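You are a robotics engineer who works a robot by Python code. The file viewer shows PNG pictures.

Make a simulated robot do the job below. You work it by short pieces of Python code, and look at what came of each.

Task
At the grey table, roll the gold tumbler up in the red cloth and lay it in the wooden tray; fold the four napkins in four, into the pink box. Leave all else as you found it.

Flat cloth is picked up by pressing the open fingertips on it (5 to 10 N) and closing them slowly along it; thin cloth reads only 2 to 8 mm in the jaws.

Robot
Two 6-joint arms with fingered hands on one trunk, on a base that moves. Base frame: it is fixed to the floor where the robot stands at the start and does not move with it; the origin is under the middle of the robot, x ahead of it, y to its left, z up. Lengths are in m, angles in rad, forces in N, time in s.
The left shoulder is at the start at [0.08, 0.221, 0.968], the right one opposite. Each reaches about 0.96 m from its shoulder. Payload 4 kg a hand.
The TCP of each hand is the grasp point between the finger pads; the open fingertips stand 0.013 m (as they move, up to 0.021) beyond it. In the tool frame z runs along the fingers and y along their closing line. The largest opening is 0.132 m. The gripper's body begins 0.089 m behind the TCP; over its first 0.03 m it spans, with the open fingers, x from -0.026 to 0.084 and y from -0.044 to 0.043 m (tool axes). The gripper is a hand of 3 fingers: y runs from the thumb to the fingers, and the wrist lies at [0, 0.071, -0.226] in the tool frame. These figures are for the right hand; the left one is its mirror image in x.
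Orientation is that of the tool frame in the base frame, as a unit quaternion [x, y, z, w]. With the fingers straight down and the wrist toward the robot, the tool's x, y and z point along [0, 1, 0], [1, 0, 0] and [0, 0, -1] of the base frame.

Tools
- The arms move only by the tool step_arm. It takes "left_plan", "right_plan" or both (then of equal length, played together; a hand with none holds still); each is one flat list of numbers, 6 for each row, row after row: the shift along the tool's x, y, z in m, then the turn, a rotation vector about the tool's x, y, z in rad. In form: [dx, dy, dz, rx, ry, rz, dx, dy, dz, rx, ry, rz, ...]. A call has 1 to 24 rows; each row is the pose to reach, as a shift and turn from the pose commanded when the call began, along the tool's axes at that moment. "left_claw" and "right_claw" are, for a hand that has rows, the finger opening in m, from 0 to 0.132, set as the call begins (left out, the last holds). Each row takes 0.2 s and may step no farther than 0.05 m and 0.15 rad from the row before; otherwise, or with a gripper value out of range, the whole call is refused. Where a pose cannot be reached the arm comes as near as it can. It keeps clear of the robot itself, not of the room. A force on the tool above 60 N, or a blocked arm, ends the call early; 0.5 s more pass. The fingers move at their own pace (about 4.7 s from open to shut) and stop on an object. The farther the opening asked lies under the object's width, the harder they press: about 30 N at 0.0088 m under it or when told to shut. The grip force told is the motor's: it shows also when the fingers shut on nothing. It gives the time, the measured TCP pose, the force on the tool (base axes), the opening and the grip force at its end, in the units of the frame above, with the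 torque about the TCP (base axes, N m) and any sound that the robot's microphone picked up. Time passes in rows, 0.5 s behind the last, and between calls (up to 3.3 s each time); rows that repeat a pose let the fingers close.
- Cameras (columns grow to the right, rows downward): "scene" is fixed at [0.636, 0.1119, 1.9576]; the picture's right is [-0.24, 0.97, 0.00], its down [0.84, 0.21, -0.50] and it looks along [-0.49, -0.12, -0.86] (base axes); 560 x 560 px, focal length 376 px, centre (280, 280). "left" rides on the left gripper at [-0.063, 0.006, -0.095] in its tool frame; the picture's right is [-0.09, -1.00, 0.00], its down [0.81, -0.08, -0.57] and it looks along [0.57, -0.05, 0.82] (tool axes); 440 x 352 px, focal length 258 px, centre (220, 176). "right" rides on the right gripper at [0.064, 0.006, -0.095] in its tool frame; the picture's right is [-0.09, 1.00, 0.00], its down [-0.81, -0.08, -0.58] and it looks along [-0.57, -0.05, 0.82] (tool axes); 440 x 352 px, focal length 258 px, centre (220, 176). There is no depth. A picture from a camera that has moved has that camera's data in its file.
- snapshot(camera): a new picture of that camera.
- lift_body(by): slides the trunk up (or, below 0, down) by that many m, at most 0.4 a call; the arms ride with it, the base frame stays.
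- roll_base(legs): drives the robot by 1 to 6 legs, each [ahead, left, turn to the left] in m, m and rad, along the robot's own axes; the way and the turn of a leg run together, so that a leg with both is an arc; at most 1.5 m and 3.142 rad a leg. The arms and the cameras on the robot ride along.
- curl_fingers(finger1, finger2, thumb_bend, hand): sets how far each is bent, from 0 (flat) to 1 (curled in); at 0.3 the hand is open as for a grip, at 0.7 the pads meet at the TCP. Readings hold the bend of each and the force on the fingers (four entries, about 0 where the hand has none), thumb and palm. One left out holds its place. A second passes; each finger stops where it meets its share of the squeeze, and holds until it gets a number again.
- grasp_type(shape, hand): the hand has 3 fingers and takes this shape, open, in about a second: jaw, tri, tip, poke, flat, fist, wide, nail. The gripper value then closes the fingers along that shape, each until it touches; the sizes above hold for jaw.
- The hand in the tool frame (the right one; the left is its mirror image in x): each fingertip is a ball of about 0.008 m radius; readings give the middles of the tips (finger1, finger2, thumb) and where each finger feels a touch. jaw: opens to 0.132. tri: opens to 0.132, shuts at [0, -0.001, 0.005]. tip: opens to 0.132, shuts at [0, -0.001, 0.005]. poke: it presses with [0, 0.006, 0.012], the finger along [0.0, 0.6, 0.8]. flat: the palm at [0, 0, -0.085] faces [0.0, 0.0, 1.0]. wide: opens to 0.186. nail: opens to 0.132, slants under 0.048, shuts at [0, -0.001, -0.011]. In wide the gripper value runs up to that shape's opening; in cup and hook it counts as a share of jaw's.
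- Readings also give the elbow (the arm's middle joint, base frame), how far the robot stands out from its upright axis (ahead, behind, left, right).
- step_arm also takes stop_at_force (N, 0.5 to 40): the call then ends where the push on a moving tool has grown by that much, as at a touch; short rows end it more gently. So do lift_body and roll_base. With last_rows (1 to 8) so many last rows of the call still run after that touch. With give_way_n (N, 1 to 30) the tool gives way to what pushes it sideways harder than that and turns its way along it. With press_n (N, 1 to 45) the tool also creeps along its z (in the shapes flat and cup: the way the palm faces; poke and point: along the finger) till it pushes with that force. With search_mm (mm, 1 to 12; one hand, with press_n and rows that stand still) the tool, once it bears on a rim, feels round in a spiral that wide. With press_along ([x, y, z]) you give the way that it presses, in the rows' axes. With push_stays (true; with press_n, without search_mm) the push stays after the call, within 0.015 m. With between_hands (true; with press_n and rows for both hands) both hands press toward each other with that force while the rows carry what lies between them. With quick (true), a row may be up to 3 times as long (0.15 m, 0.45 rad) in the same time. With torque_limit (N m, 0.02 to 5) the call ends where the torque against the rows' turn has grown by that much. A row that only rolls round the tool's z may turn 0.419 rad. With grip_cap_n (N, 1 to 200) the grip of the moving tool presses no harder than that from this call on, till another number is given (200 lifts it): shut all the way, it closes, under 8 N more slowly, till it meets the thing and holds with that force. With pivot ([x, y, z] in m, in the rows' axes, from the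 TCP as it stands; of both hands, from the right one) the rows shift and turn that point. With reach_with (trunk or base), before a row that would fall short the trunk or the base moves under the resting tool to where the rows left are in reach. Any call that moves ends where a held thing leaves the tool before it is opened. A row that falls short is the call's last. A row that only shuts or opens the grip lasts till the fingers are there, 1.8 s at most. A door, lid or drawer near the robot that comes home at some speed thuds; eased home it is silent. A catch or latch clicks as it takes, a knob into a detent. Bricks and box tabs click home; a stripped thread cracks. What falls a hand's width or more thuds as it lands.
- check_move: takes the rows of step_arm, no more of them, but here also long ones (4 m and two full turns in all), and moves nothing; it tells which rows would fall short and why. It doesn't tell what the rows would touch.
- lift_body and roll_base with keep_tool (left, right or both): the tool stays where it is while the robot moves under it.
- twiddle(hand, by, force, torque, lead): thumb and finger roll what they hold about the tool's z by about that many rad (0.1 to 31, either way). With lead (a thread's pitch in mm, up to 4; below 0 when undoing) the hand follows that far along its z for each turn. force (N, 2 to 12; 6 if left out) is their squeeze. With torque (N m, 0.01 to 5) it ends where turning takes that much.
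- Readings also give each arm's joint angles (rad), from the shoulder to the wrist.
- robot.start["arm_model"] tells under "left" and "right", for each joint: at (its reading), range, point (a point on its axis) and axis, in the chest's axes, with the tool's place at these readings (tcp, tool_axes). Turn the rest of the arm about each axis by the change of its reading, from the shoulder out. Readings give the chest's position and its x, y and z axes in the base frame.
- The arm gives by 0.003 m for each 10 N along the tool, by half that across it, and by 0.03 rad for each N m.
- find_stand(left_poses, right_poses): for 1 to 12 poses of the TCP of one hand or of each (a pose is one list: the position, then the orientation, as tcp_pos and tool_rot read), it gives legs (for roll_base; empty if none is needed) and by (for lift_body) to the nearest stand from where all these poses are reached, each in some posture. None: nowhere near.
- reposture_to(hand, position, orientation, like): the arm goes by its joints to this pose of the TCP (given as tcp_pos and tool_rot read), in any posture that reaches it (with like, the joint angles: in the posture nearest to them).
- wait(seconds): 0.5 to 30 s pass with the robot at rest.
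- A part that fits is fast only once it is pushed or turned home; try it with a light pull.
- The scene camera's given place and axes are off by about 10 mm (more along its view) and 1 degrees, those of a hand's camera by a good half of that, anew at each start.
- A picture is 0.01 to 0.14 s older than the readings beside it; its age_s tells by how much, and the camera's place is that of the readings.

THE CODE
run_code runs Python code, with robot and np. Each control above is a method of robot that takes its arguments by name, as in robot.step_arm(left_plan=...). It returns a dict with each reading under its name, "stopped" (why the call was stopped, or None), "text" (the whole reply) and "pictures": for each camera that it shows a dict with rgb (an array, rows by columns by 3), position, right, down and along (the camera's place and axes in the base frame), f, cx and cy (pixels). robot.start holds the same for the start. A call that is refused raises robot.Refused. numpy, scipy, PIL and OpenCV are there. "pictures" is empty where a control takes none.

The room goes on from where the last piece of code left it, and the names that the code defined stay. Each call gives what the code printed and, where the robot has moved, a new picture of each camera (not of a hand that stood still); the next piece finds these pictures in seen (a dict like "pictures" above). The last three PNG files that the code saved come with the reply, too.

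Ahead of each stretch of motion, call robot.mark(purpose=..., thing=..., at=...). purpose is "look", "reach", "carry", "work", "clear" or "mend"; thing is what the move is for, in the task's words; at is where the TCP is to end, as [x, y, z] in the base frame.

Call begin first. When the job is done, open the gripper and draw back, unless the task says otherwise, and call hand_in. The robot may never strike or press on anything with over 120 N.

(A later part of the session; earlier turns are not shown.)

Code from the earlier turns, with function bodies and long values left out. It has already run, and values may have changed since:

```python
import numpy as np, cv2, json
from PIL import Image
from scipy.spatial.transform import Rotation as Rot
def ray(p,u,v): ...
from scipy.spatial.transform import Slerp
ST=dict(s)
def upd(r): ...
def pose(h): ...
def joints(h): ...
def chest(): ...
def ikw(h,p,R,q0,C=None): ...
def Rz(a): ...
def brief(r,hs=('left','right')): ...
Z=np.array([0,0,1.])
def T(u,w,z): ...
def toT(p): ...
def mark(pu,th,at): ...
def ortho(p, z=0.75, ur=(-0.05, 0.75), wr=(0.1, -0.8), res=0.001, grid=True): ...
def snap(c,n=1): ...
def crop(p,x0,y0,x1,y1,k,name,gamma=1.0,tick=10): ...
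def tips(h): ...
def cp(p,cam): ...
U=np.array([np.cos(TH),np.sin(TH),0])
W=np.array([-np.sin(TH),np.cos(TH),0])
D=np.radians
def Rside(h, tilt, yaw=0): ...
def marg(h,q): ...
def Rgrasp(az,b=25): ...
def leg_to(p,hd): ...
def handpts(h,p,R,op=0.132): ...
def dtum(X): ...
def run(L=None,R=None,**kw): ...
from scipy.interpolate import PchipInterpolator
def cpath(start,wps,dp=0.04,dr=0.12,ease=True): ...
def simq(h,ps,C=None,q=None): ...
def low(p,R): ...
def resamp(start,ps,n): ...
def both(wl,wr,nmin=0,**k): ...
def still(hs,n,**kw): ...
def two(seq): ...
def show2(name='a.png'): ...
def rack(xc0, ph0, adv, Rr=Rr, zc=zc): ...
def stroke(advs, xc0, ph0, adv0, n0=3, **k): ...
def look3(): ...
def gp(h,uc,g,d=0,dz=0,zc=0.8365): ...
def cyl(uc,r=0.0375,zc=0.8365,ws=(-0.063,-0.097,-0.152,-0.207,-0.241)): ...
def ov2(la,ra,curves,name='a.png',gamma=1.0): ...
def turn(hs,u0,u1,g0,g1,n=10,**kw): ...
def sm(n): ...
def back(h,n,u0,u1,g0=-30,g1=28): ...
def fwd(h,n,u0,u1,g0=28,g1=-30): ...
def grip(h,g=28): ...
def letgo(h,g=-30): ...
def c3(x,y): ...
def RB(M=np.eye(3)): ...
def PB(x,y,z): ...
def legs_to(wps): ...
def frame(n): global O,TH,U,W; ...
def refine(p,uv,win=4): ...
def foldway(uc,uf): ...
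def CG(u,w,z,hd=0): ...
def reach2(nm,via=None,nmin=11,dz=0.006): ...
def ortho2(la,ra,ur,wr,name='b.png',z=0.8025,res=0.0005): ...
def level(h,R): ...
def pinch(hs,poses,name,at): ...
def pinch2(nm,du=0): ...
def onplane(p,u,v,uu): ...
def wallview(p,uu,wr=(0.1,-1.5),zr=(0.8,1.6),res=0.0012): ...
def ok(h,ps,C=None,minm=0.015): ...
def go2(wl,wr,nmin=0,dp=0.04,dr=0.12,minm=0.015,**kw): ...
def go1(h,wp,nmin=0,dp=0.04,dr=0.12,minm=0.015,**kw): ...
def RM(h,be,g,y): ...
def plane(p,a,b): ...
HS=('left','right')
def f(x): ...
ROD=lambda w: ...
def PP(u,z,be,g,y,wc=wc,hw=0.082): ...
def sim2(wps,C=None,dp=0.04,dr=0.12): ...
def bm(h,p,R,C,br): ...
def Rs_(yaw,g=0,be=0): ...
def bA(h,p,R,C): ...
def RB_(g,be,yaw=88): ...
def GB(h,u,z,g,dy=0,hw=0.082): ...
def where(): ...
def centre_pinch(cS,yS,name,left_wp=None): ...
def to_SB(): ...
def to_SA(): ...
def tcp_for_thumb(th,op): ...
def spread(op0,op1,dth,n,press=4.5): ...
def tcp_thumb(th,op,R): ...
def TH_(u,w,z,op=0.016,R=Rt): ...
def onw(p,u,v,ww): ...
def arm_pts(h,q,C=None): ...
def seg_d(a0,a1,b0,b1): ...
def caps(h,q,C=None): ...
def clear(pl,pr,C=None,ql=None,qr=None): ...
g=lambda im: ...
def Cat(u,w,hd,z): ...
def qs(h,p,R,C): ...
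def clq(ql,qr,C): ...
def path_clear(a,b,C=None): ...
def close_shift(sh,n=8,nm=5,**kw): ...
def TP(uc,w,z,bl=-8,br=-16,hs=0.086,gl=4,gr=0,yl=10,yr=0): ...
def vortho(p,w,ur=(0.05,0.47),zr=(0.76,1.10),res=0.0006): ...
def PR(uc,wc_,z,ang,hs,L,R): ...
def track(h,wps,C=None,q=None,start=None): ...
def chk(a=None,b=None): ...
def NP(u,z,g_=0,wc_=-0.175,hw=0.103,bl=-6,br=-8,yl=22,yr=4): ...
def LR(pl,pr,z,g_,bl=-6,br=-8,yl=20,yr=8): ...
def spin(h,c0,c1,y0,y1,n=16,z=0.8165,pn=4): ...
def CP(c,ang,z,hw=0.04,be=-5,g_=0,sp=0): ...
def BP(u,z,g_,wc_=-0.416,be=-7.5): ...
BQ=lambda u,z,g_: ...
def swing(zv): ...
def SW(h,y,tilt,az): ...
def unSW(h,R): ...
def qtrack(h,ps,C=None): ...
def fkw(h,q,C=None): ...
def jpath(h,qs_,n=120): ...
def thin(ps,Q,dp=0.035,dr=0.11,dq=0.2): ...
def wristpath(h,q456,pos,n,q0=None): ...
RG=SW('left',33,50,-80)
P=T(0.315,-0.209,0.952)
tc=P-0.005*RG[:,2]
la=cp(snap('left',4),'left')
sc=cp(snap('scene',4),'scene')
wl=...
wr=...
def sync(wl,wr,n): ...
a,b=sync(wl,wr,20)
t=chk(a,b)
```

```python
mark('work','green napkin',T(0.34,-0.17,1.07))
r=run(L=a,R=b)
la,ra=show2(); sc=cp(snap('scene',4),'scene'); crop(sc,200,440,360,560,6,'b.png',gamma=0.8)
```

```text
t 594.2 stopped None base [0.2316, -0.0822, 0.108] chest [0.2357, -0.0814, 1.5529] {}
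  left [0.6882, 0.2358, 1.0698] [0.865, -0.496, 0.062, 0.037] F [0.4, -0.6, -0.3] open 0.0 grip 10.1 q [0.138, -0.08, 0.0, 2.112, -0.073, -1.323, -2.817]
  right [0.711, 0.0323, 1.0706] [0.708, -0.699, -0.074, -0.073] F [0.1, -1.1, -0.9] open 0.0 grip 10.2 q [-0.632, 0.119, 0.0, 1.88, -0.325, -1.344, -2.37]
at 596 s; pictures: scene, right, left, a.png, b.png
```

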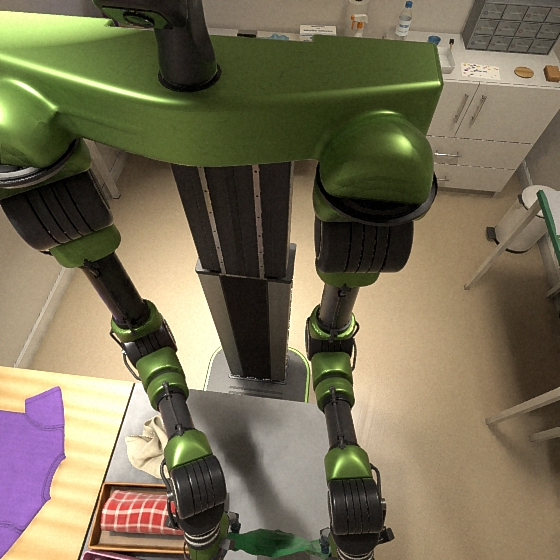

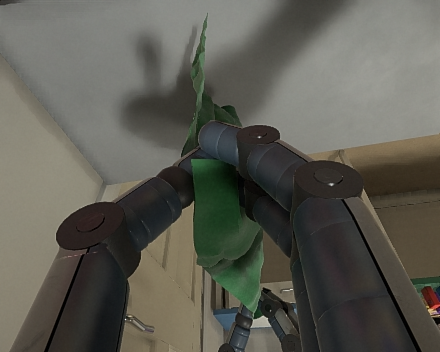

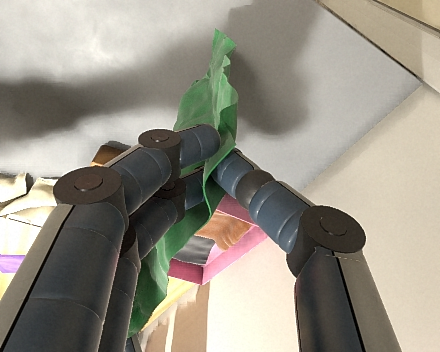

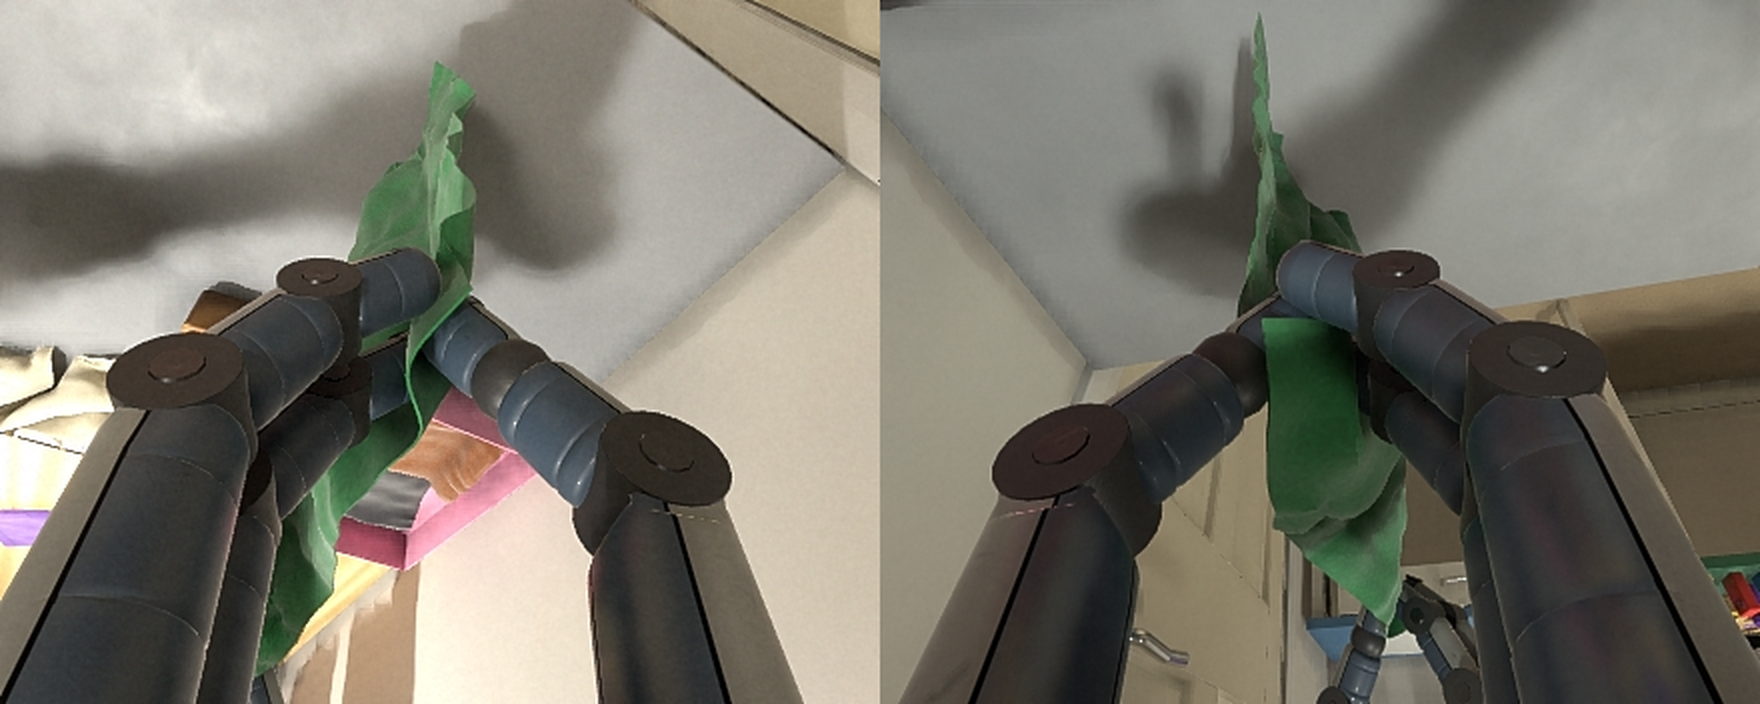

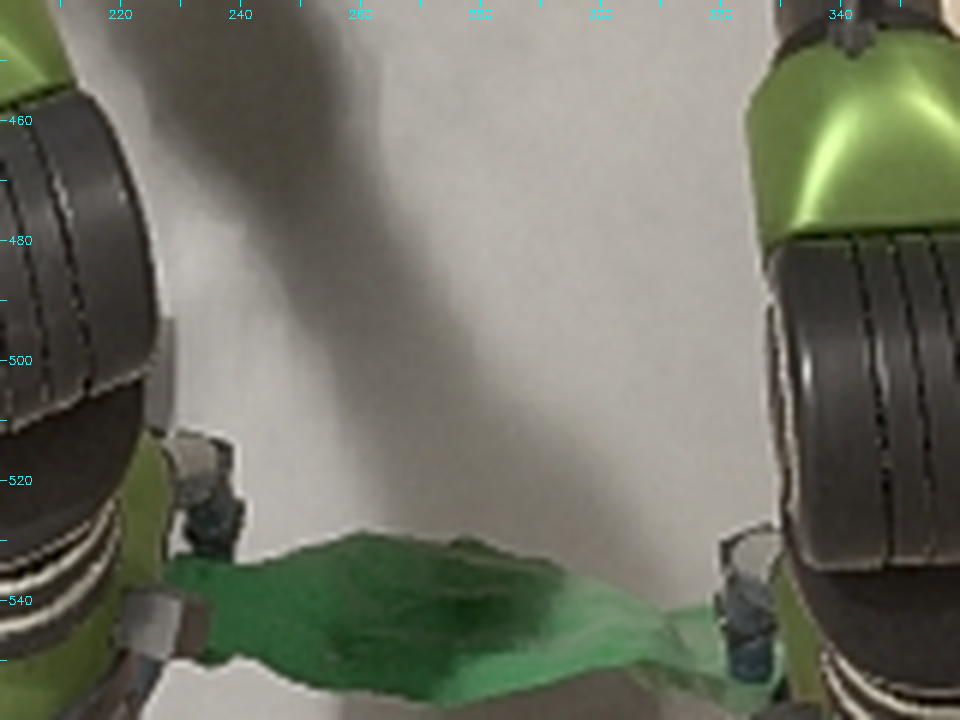

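```python
for p,px,nm in [(ra,(189.5,6),'R'),(la,(219,31),'L')]:
    o,d=ray(p,*px); print(nm,[toT(o+d*(z-o[2])/d[2]).round(3).tolist() for z in [0.85,0.835,0.82]])
W_=[NP(0.26,1.062,hw=.104),NP(0.215,1.048,hw=.105),NP(0.225,1.015,hw=.105),NP(0.285,0.968,-4,hw=.105),NP(0.365,0.932,-4,hw=.105)]
a,b=both([w['left'] for w in W_],[w['right'] for w in W_],dp=0.02)
ok('left',a); ok('right',b); t=chk(a,b)
```

```text
R [[0.363, -0.283, 0.85], [0.365, -0.28, 0.835], [0.367, -0.277, 0.82]]
L [[0.338, -0.067, 0.85], [0.34, -0.07, 0.835], [0.341, -0.074, 0.82]]
left n 17 err 0.0000 margin 0.12 maxdq 0.07 qend [ 0.11 -0.02  1.65 -0.1  -1.   -2.8 ]
right n 17 err 0.0000 margin 0.49 maxdq 0.08 qend [-0.58  0.19  1.4  -0.32 -1.02 -2.35]
every row is in reach
left fingertips at the last pose, as now bent (base frame): [[0.701, 0.243, 0.925], [0.715, 0.223, 0.926], [0.719, 0.239, 0.926]]
right fingertips at the last pose, as now bent (base frame): [[0.736, 0.016, 0.924], [0.733, 0.04, 0.927], [0.742, 0.028, 0.927]]
at 596 s; pictures: scene
```

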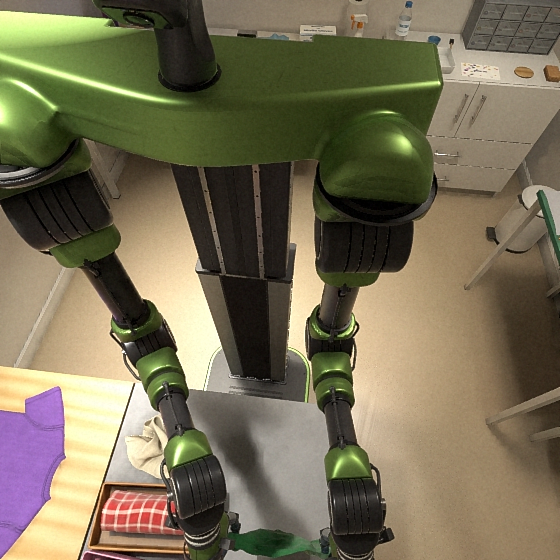

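```python
def NQ(u,z,g_=0,du=0.0,hw=.105,yl=22):
    P=NP(u,z,g_,hw=hw,yl=yl); P['right']=(P['right'][0]+du*U,P['right'][1]); return P
W_=[NQ(0.26,1.064,0,-0.008,.104),NQ(0.21,1.052,0,-0.016,yl=24),NQ(0.212,1.034,0,-0.016,yl=24),NQ(0.24,1.006,0,-0.01),NQ(0.295,0.966,-4,-0.004),NQ(0.365,0.932,-4)]
a,b=both([w['left'] for w in W_],[w['right'] for w in W_],dp=0.019)
t=chk(a,b)
if ok('left',a)&ok('right',b) and 'every row' in t:
    r=run(L=a,R=b)
    la,ra=show2(); sc=cp(snap('scene',4),'scene')
    Image.fromarray(np.hstack([g(ortho(p,0.802,ur=(0.1,0.45),wr=(0.02,-0.35),res=0.0007)) for p in (la,sc,ra)])).save('b.png')
```

```text
every row is in reach
left fingertips at the last pose, as now bent (base frame): [[0.701, 0.243, 0.925], [0.715, 0.223, 0.926], [0.719, 0.239, 0.926]]
right fingertips at the last pose, as now bent (base frame): [[0.736, 0.016, 0.924], [0.733, 0.04, 0.927], [0.742, 0.028, 0.927]]
left n 20 err 0.0000 margin 0.14 maxdq 0.06 qend [ 0.11 -0.02  1.65 -0.1  -1.   -2.8 ]
right n 20 err 0.0000 margin 0.45 maxdq 0.07 qend [-0.58  0.19  1.4  -0.32 -1.02 -2.35]
t 600.3 stopped None base [0.2316, -0.0822, 0.108] chest [0.2361, -0.0813, 1.5529] {}
  left [0.713, 0.2366, 0.9315] [0.859, -0.508, 0.025, 0.057] F [-0.4, -0.9, 0.0] open 0.0 grip 10.6 q [0.115, -0.021, 0.0, 1.656, -0.098, -1.009, -2.803]
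  right [0.7383, 0.0275, 0.9315] [0.72, -0.69, -0.071, -0.023] F [0.4, -1.4, -0.5] open 0.0 grip 10.1 q [-0.583, 0.182, 0.0, 1.408, -0.328, -1.025, -2.351]
at 600 s; pictures: scene, right, left, a.png, b.png
```

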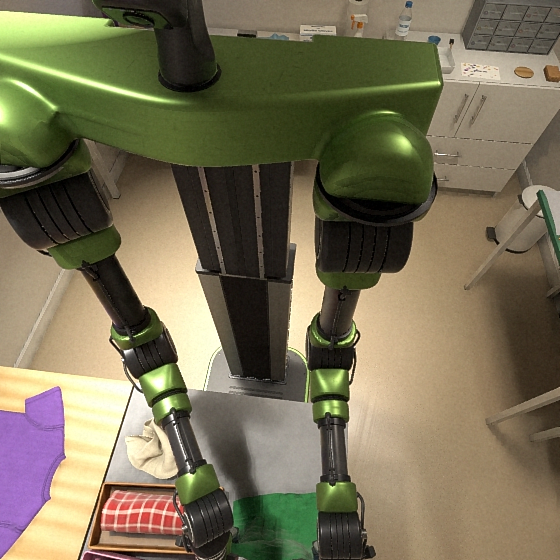

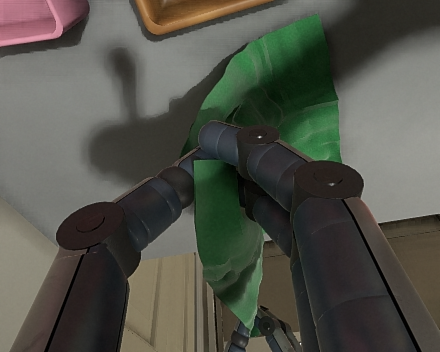

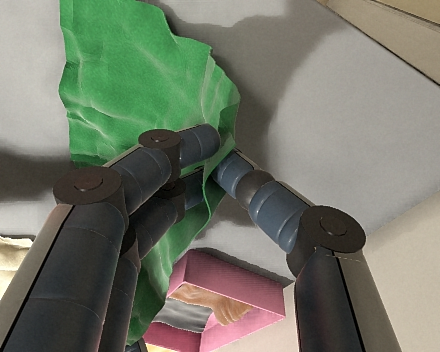

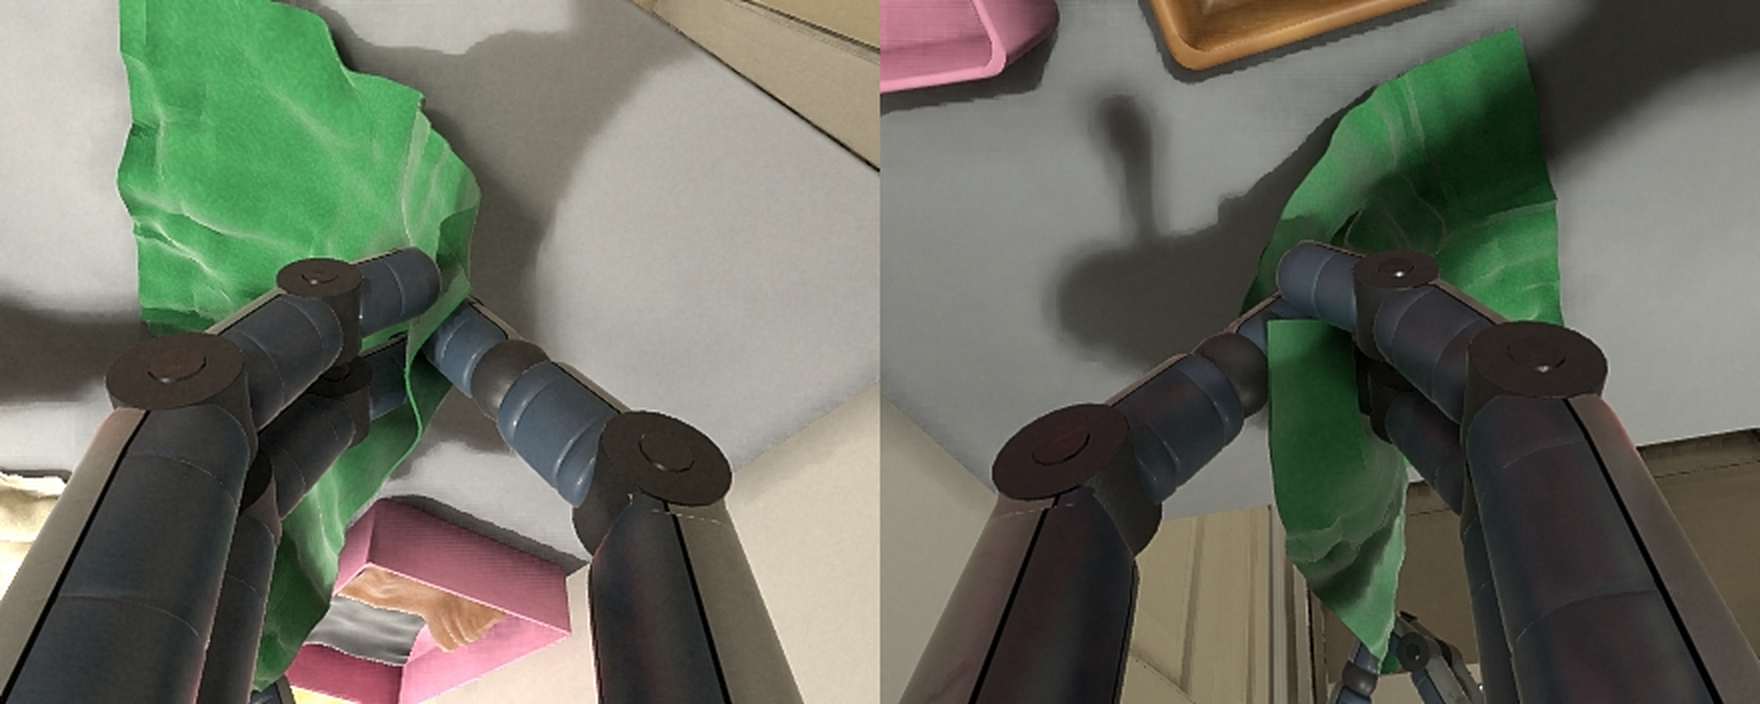

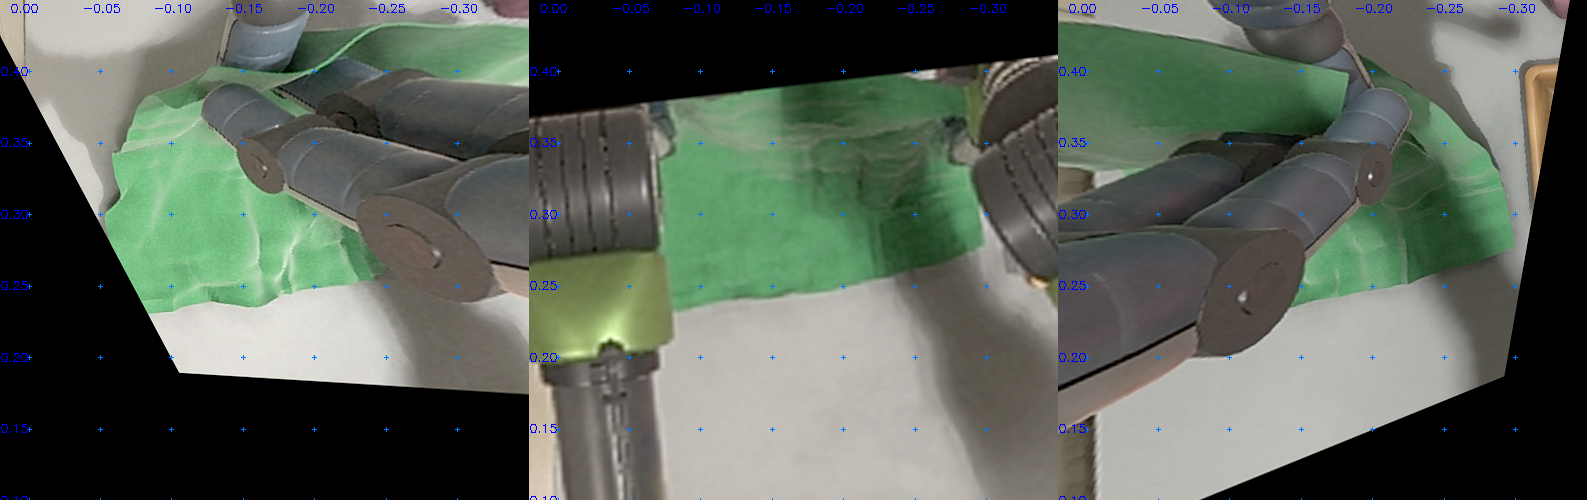

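```python
def L2(pl,pr,g_,bl=-6,br=-3,yl=24,yr=-4): return {'left':(T(*pl),RM('left',bl,g_,yl)),'right':(T(*pr),RM('right',br,g_,yr))}
W_=[L2((0.362,-0.060,0.916),(0.398,-0.266,0.903),0,yr=0),L2((0.322,-0.060,0.900),(0.372,-0.263,0.885),12),L2((0.283,-0.066,0.872),(0.340,-0.268,0.863),23),L2((0.264,-0.069,0.848),(0.323,-0.271,0.845),28)]
a,b=sync([w['left'] for w in W_],[w['right'] for w in W_],14)
print(np.array([np.linalg.norm(x[0]-y[0]) for x,y in zip(a,b)]).round(3),path_clear(a,b).min())
print(qtrack('left',a)[-5:],qtrack('right',b)[-3:])
t=chk(a,b)
if ok('left',a)&ok('right',b) and 'every row' in t:
    r=run(L=a,R=b)
    la,ra=show2(); sc=cp(snap('scene',4),'scene')
    Image.fromarray(np.hstack([g(ortho(p,0.802,ur=(0.1,0.45),wr=(0.02,-0.35),res=0.0007)) for p in (la,sc,ra)])).save('b.png')
```

```text
[0.21  0.209 0.209 0.21  0.21  0.21  0.209 0.209 0.21  0.21  0.21  0.21  0.21  0.21 ] 0.077
[[ 0.03 -0.4   1.66 -0.99 -0.33 -1.93  0.  ]
 [ 0.01 -0.42  1.63 -1.21 -0.31 -1.7   0.01]
 [-0.01 -0.43  1.6  -1.43 -0.31 -1.48  0.  ]
 [-0.02 -0.43  1.57 -1.62 -0.33 -1.27  0.  ]
 [-0.03 -0.43  1.55 -1.71 -0.34 -1.18  0.  ]] [[-0.83  0.01  1.2  -1.33 -0.67 -1.48  0.  ]
 [-0.85  0.01  1.18 -1.41 -0.68 -1.39  0.  ]
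 [-0.86  0.01  1.16 -1.44 -0.68 -1.35  0.  ]]
every row is in reach
left fingertips at the last pose, as now bent (base frame): [[0.605, 0.234, 0.838], [0.618, 0.214, 0.841], [0.62, 0.229, 0.846]]
right fingertips at the last pose, as now bent (base frame): [[0.697, 0.02, 0.838], [0.691, 0.044, 0.838], [0.699, 0.033, 0.843]]
left n 14 err 0.0000 margin 0.21 maxdq 0.31 qend [-0.03 -0.43  1.55 -1.71 -0.34 -1.18]
right n 14 err 0.0000 margin 0.65 maxdq 0.15 qend [-0.86  0.01  1.16 -1.44 -0.68 -1.35]
t 603.8 stopped None base [0.2316, -0.0822, 0.108] chest [0.2346, -0.0816, 1.5529] {}
  left [0.6133, 0.2243, 0.8478] [0.837, -0.489, 0.164, -0.185] F [1.4, -0.5, 0.4] open 0.0 grip 9.9 q [-0.038, -0.433, 0.0, 1.552, -1.696, -0.353, -1.189]
  right [0.6939, 0.0321, 0.845] [0.749, -0.617, 0.132, -0.203] F [-0.2, 0.1, -0.5] open 0.0 grip 10.1 q [-0.859, 0.007, 0.0, 1.169, -1.438, -0.684, -1.353]
at 604 s; pictures: scene, right, left, a.png, b.png
```

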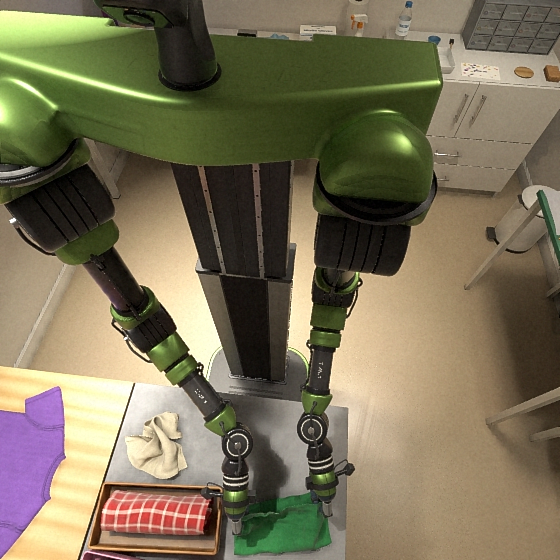

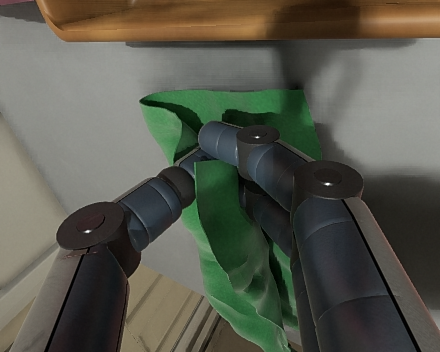

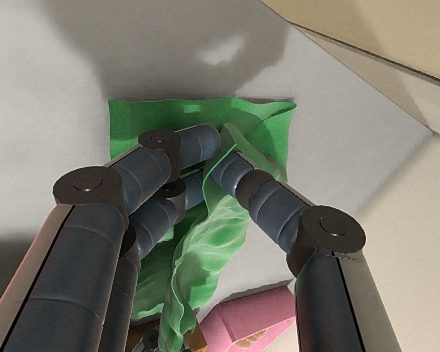

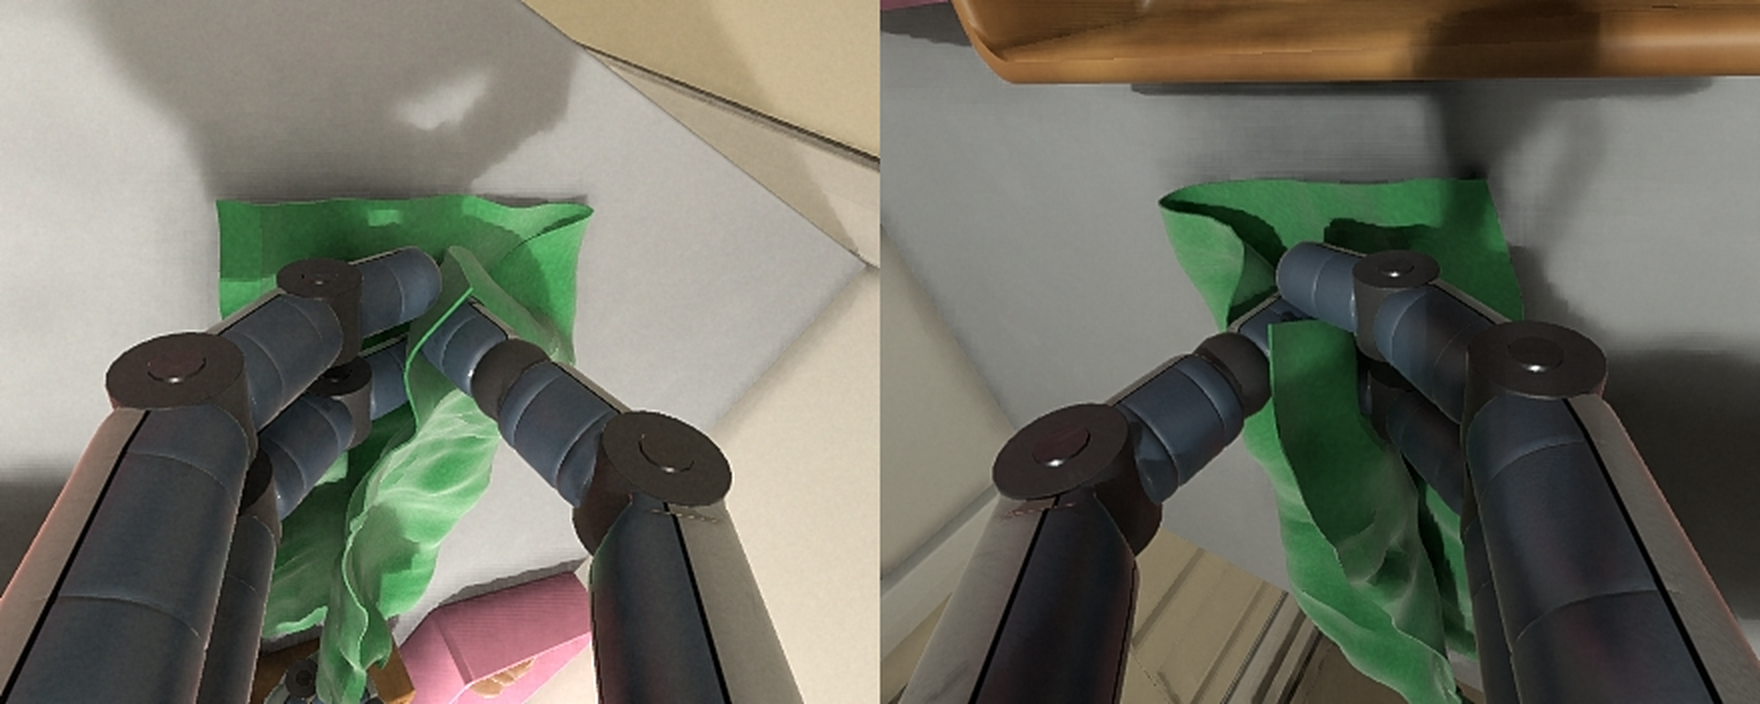

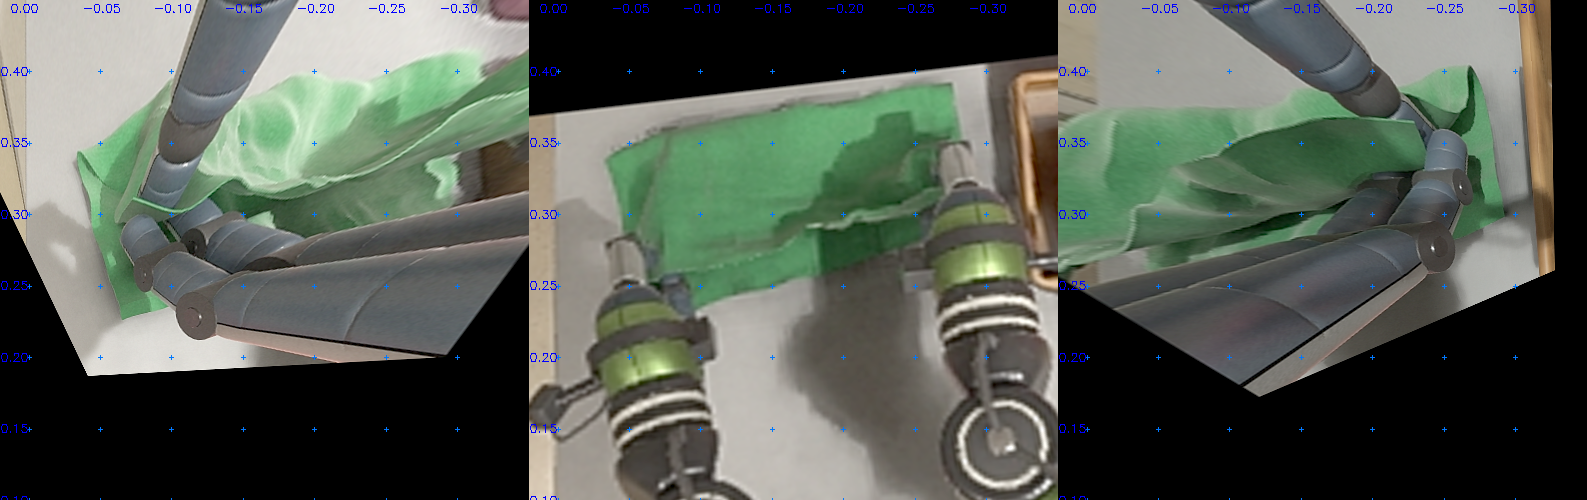

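```python
F_=L2((0.254,-0.072,0.826),(0.333,-0.265,0.826),30,yl=26,yr=-10)
r=go2([F_['left']],[F_['right']],nmin=3,dp=0.012)
mark('clear','green napkin',T(0.26,-0.17,0.86))
sd=np.cos(D(17))*U+np.sin(D(17))*W
pl={}
for h in HS:
    p,R=pose(h); pl[h]=[(p,R),(p,R),(p-0.008*sd+0.001*Z,R),(p-0.02*sd+0.004*Z,R),(p-0.034*sd+0.010*Z,R),(p-0.046*sd+0.022*Z,R),(p-0.05*sd+0.032*Z,R)]
ok('left',pl['left']); ok('right',pl['right'])
r=run(L=pl['left'],R=pl['right'],left_claw=0.028,right_claw=0.028)
la,ra=show2(); sc=cp(snap('scene',4),'scene')
Image.fromarray(np.hstack([g(ortho(p,0.802,ur=(0.1,0.45),wr=(0.02,-0.35),res=0.0007)) for p in (la,sc,ra)])).save('b.png')
```

```text
left n 3 err 0.0000 margin 0.73 maxdq 0.11 qend [-0.1  -0.41  1.44 -1.9  -0.47 -0.94]
right n 3 err 0.0000 margin 1.00 maxdq 0.11 qend [-0.81  0.05  1.03 -1.69 -0.56 -1.15]
t 605.0 stopped None base [0.2316, -0.0822, 0.108] chest [0.2344, -0.0817, 1.5529] {}
  left [0.6031, 0.2219, 0.8263] [0.838, -0.477, 0.169, -0.203] F [1.3, -0.1, 0.3] open 0.0 grip 10.0 q [-0.094, -0.419, 0.0, 1.445, -1.918, -0.461, -0.925]
  right [0.7035, 0.0379, 0.8259] [0.778, -0.571, 0.136, -0.222] F [-0.6, 0.1, -0.6] open 0.0 grip 9.5 q [-0.817, 0.04, 0.0, 1.042, -1.695, -0.564, -1.154]
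left n 7 err 0.0000 margin 0.59 maxdq 0.07 qend [-0.27 -0.57  1.63 -1.7  -0.6  -1.08]
right n 7 err 0.0000 margin 0.97 maxdq 0.09 qend [-0.9  -0.13  1.33 -1.48 -0.63 -1.37]
t 607.7 stopped None base [0.2316, -0.0822, 0.108] chest [0.2343, -0.0818, 1.5529] {}
  left [0.5569, 0.2019, 0.8582] [0.838, -0.477, 0.169, -0.203] F [1.1, -0.2, 0.1] open 0.0291 grip 0.0 q [-0.269, -0.569, 0.0, 1.632, -1.705, -0.6, -1.068]
  right [0.6575, 0.0183, 0.8587] [0.778, -0.571, 0.136, -0.222] F [-0.5, -0.3, -1.3] open 0.0283 grip 0.1 q [-0.902, -0.129, 0.0, 1.335, -1.477, -0.641, -1.374]
at 608 s; pictures: scene, right, left, a.png, b.png
```

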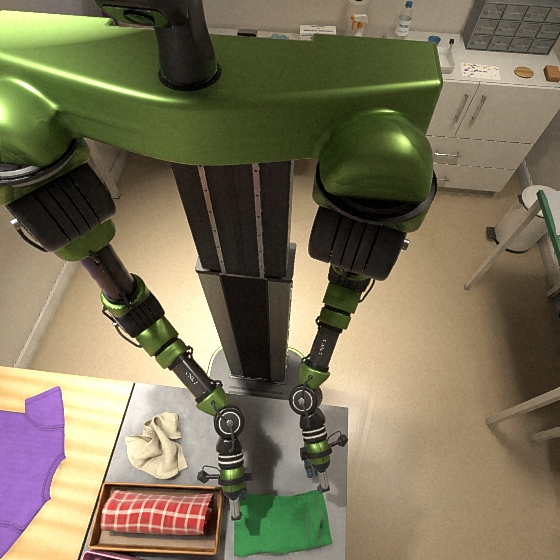

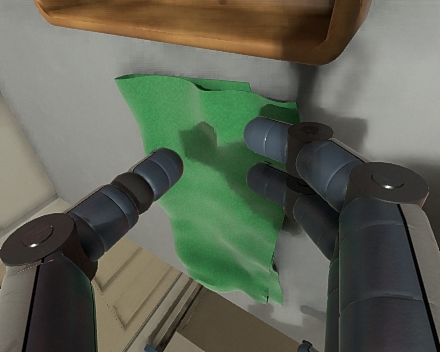

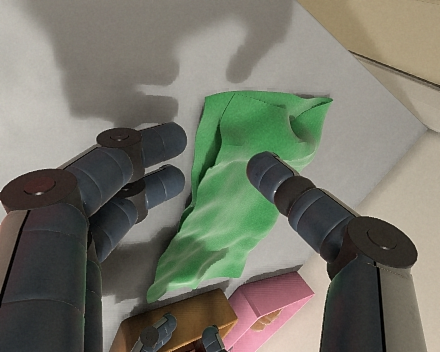

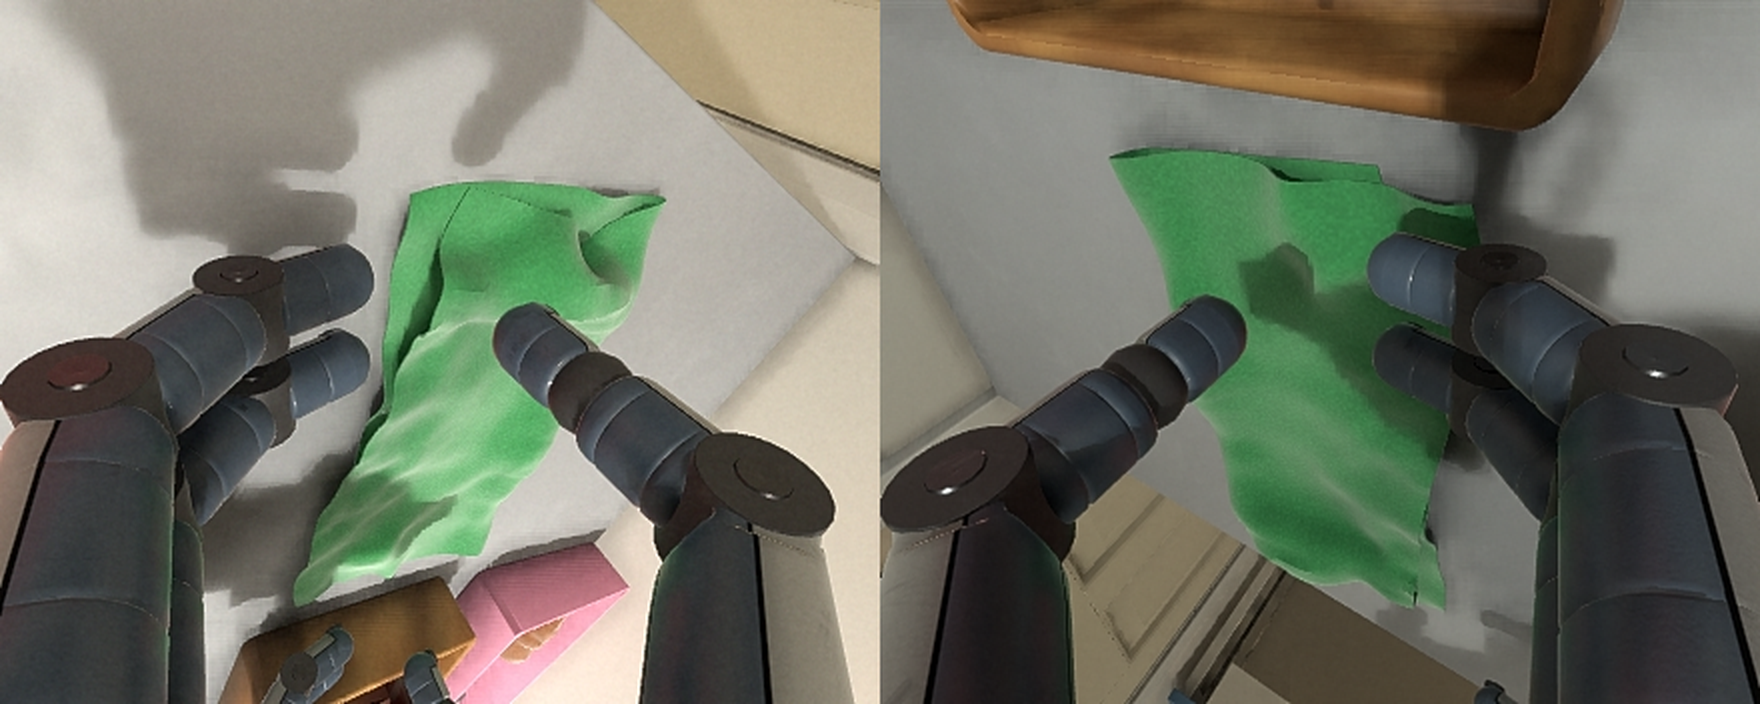

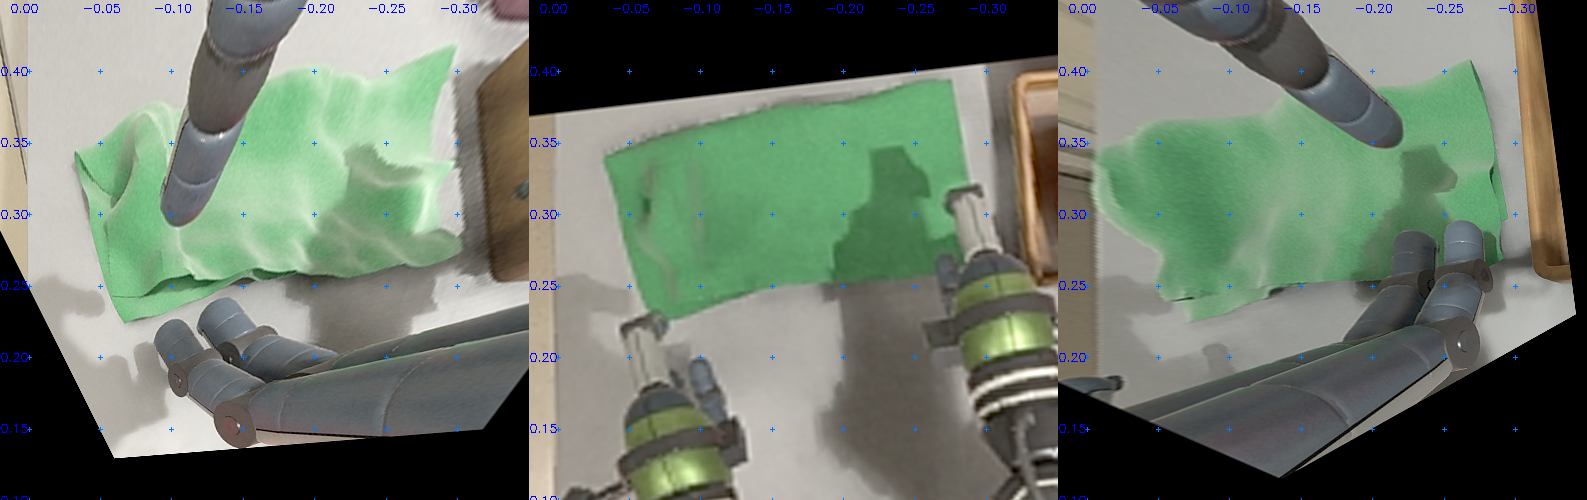

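```python
cS=(0.312,-0.167)
mark('reach','green napkin',T(*cS,0.8165))
wl=[(T(0.228,-0.095,0.885),RM('left',-6,23,36)),(T(0.27,-0.135,0.925),RM('left',-3,12,58)),(T(*cS,0.94),RM('left',0,0,78))]
wr=[(T(0.265,-0.295,0.92),RM('right',-6,22,-4)),(T(0.235,-0.34,0.97),RM('right',-11,14,2)),(T(0.22,-0.365,0.985),RM('right',-14,10,6))]
a,b=sync(wl,wr,12)
print(qtrack('left',a),path_clear(a,b)); ok('right',b); t=chk(a,b)
C2=(chest()[0]-0.10*Z,chest()[1])
q=qtrack('left',a)[-1][:6]
for y,c in [(78,cS),(40,cS),(-12,(0.283,-0.222))]:
    q,e=ikw('left',T(*c,0.8165),level('left',RM('left',0,0,y)),q,C2); print(y,q.round(2),e)
```

```text
[[-0.29 -0.56  1.66 -1.55 -0.64 -1.19  0.  ]
 [-0.31 -0.54  1.7  -1.42 -0.7  -1.3   0.  ]
 [-0.32 -0.52  1.73 -1.3  -0.76 -1.4   0.  ]
 [-0.34 -0.49  1.76 -1.2  -0.84 -1.48  0.  ]
 [-0.37 -0.43  1.78 -1.08 -1.   -1.54  0.  ]
 [-0.4  -0.36  1.8  -1.   -1.16 -1.58  0.  ]
 [-0.41 -0.29  1.79 -0.94 -1.31 -1.6   0.  ]
 [-0.4  -0.21  1.76 -0.88 -1.43 -1.6   0.  ]
 [-0.38 -0.15  1.74 -0.83 -1.52 -1.59  0.01]
 [-0.36 -0.08  1.7  -0.78 -1.6  -1.57  0.  ]
 [-0.34 -0.02  1.66 -0.73 -1.67 -1.54  0.  ]
 [-0.33  0.01  1.63 -0.7  -1.7  -1.52  0.  ]] [0.077 0.069 0.063 0.057 0.046 0.037 0.034 0.04  0.054 0.072 0.091 0.1  ]
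right n 12 err 0.0000 margin 0.49 maxdq 0.16 qend [-0.69 -0.41  2.07 -0.54 -0.92 -2.12]
every row is in reach
left fingertips at the last pose, as now bent (base frame): [[0.658, 0.113, 0.935], [0.682, 0.111, 0.935], [0.674, 0.157, 0.936]]
right fingertips at the last pose, as now bent (base frame): [[0.583, -0.084, 0.972], [0.582, -0.061, 0.978], [0.627, -0.073, 0.984]]
78 [-0.32  0.02  1.56 -0.68 -1.65 -1.49] 2.639825455394257e-06
40 [-0.29 -0.1   1.68 -0.6  -1.23 -2.05] 8.083472192677932e-08
-12 [-0.33 -0.21  1.79 -0.1  -0.9  -2.99] 4.132960002662188e-08
at 608 s; pictures: scene
```

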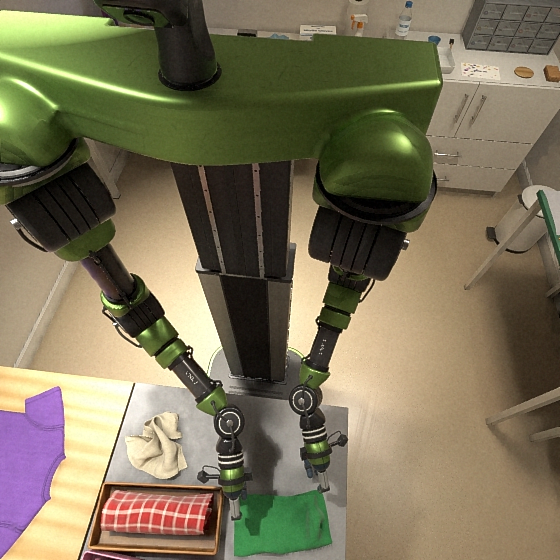

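```python
wl=[(T(0.228,-0.09,0.885),RM('left',-6,23,36)),(T(0.27,-0.125,0.925),RM('left',-4,12,60)),(T(*cS,0.94),RM('left',0,0,88))]
wr=[(T(0.26,-0.315,0.93),RM('right',-8,22,-4)),(T(0.228,-0.365,0.975),RM('right',-12,14,2)),(T(0.22,-0.38,0.99),RM('right',-14,10,6))]
a,b=sync(wl,wr,13)
print(path_clear(a,b)); t=chk(a,b)
if ok('left',a)&ok('right',b) and 'every row' in t:
    r=run(L=a,R=b,left_claw=0.132)
    r=upd(robot.grasp_type(shape='jaw',hand='right'))
    r=upd(robot.lift_body(by=-0.10)); brief(r); where()
    print(clq(joints('left'),joints('right'),chest()))
    la=cp(snap('left',3),'left'); sc=cp(snap('scene',3),'scene')
    Image.fromarray(np.hstack([g(ortho(p,0.802,ur=(0.1,0.45),wr=(0.02,-0.35),res=0.0007)) for p in (la,sc)])).save('b.png')
```

```text
[0.085 0.086 0.087 0.089 0.084 0.078 0.074 0.074 0.078 0.086 0.097 0.11  0.116]
every row is in reach
left fingertips at the last pose, as now bent (base frame): [[0.662, 0.111, 0.935], [0.686, 0.113, 0.935], [0.67, 0.157, 0.936]]
right fingertips at the last pose, as now bent (base frame): [[0.585, -0.099, 0.977], [0.583, -0.076, 0.983], [0.629, -0.088, 0.989]]
left n 13 err 0.0000 margin 0.20 maxdq 0.15 qend [-0.32  0.04  1.59 -0.69 -1.81 -1.39]
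right n 13 err 0.0000 margin 0.46 maxdq 0.16 qend [-0.63 -0.44  2.11 -0.5  -0.9  -2.18]
t 611.7 stopped None base [0.2316, -0.0822, 0.108] chest [0.2352, -0.0827, 1.5529] {}
  left [0.6726, 0.134, 0.94] [0.999, 0.041, 0.0, 0.0] F [-0.2, -1.1, -0.1] open 0.1308 grip 0.0 q [-0.319, 0.042, 0.0, 1.6, -0.686, -1.81, -1.391]
  right [0.6053, -0.0888, 0.9891] [0.71, -0.688, -0.027, -0.148] F [0.0, -0.5, -0.9] open 0.0283 grip 0.1 q [-0.635, -0.443, 0.0, 2.108, -0.501, -0.89, -2.175]
t 614.3 stopped None base [0.2316, -0.0822, 0.108] chest [0.2352, -0.0827, 1.4522] {}
  left [0.6718, 0.1341, 0.8401] [0.999, 0.041, 0.0, 0.0] F [0.0, -1.3, 0.9] open 0.1308 grip 0.1 q [-0.319, 0.038, 0.0, 1.606, -0.688, -1.812, -1.393]
  right [0.6048, -0.089, 0.8903] [0.71, -0.688, -0.027, -0.148] F [-0.2, -1.0, -0.8] open 0.1319 grip 0.1 q [-0.637, -0.445, 0.0, 2.115, -0.499, -0.895, -2.176]
stand [-0.1498 -0.331 ] -0.38 chest z 1.452 [[0.3123, -0.1665, 0.8401], [0.2202, -0.3805, 0.8903]]
0.11814951943708224
at 614 s; pictures: scene, right, left, b.png
```

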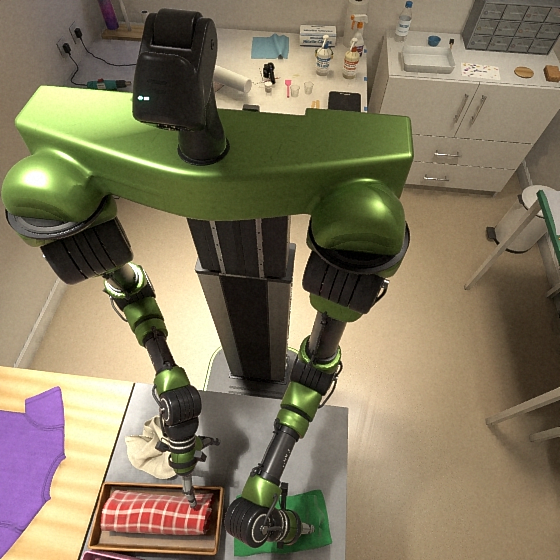

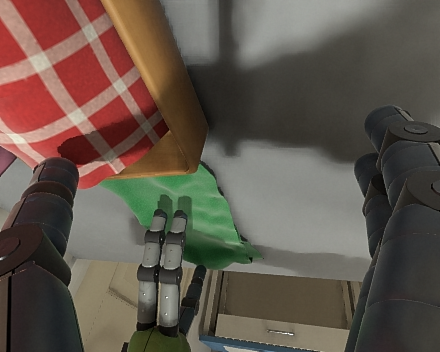

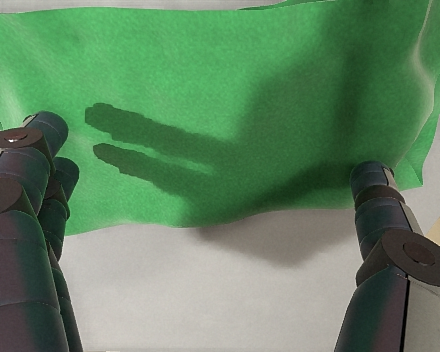

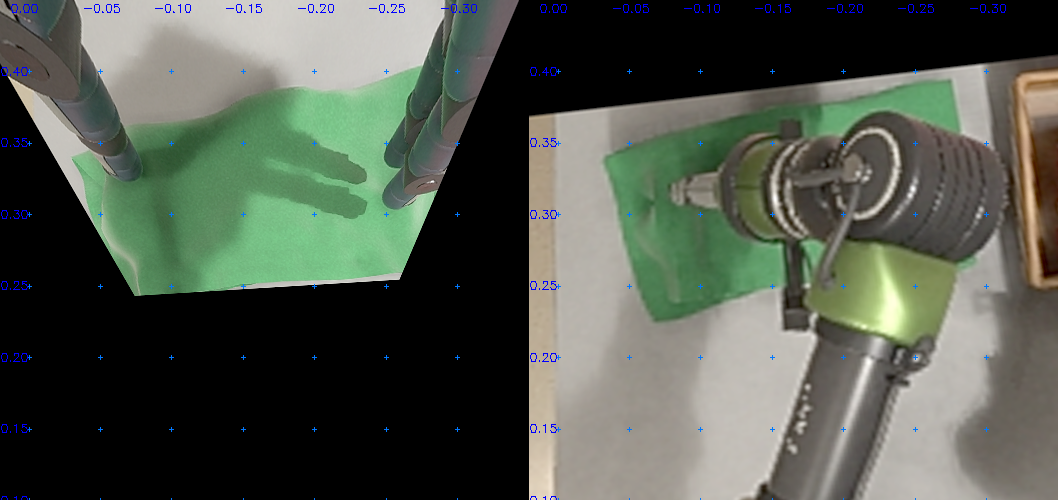

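```python
print({k:v for k,v in ST.items() if k.startswith('right') and ('finger' in k or 'touch' in k or 'thumb' in k)})
print(toT(tips('right')).round(3))
mark('work','green napkin',T(0.283,-0.222,0.8165))
R0_=level('left',RM('left',0,0,88)); pr=pose('right')
r=run(L=[(T(*cS,0.8245),R0_),(T(*cS,0.8165),R0_)],R=[(pr[0]+0.008*Z,pr[1]),(pr[0]+0.012*Z,pr[1])],right_claw=0.04)
r=still(['left'],3,press_n=4); print(toT(tips('left')).round(4).tolist())
zz=pose('left')[0][2]; pl=[]; n=18; c0=np.array(cS); c1=np.array((0.283,-0.222))
for i in range(1,n+1):
    s=i/n; s=0.25*(1-np.cos(np.pi*s))+0.5*s; k=np.clip((s-0.42)/0.58,0,1); k=k*k*(3-2*k)
    pl.append((T(*(c0*(1-k)+c1*k),zz),Rz(D(-96)*s)@R0_))
print(path_clear(pl,[pose('right')]*n).min())
assert ok('left',pl)
r=run(L=pl,press_n=4)
la=cp(snap('left',3),'left'); sc=cp(snap('scene',3),'scene'); ra=cp(snap('right',3),'right')
Image.fromarray(np.hstack([g(ortho(p,0.802,ur=(0.1,0.45),wr=(0.02,-0.35),res=0.0007)) for p in (la,sc,ra)])).save('b.png')
```

```text
{'right_finger forces': [0.0, 0.0, 0.1, 0.2, 0.0, 0.0], 'right_fingertips': [[0.0108, 0.0745, 0.0048], [-0.0122, 0.074, 0.0048], [0.0003, -0.0751, 0.0033]], 'right_touch': [None, None, [0.0025, -0.0044, 0.0096]]}
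[[ 0.148 -0.382  0.87 ]
 [ 0.149 -0.36   0.876]
 [ 0.294 -0.388  0.9  ]]
t 615.3 stopped None base [0.2316, -0.0822, 0.108] chest [0.2349, -0.0827, 1.4523] {}
  left [0.6713, 0.1335, 0.8166] [0.999, 0.038, 0.0, 0.004] F [0.1, -1.1, 0.5] open 0.1308 grip 0.0 q [-0.318, 0.04, 0.0, 1.536, -0.67, -1.752, -1.356]
  right [0.6044, -0.0888, 0.9018] [0.71, -0.688, -0.027, -0.149] F [-0.3, -0.9, -1.1] open 0.0784 grip 0.1 q [-0.637, -0.445, 0.0, 2.149, -0.487, -0.925, -2.196]
t 616.7 stopped None base [0.2316, -0.0823, 0.108] chest [0.2348, -0.083, 1.4523] {}
  left [0.6718, 0.1337, 0.8135] [0.999, 0.038, 0.0, 0.003] F [0.2, -1.8, 3.8] open 0.131 grip 0.1 q [-0.318, 0.044, 0.0, 1.524, -0.674, -1.744, -1.349]
[[0.2975, -0.2403, 0.809], [0.3202, -0.2408, 0.8085], [0.3153, -0.0916, 0.8086]]
0.092
left n 18 err 0.0000 margin 0.12 maxdq 0.10 qend [-0.34 -0.21  1.78 -0.16 -0.89 -2.88]
t 620.9 stopped None base [0.2316, -0.0823, 0.108] chest [0.2343, -0.0827, 1.4523] {}
  left [0.6495, 0.0756, 0.8137] [-0.698, 0.716, 0.002, 0.002] F [0.3, 0.1, 3.4] open 0.1319 grip 0.0 q [-0.347, -0.218, 0.0, 1.787, -0.18, -0.89, -2.868]
at 621 s; pictures: scene, right, left, b.png
```

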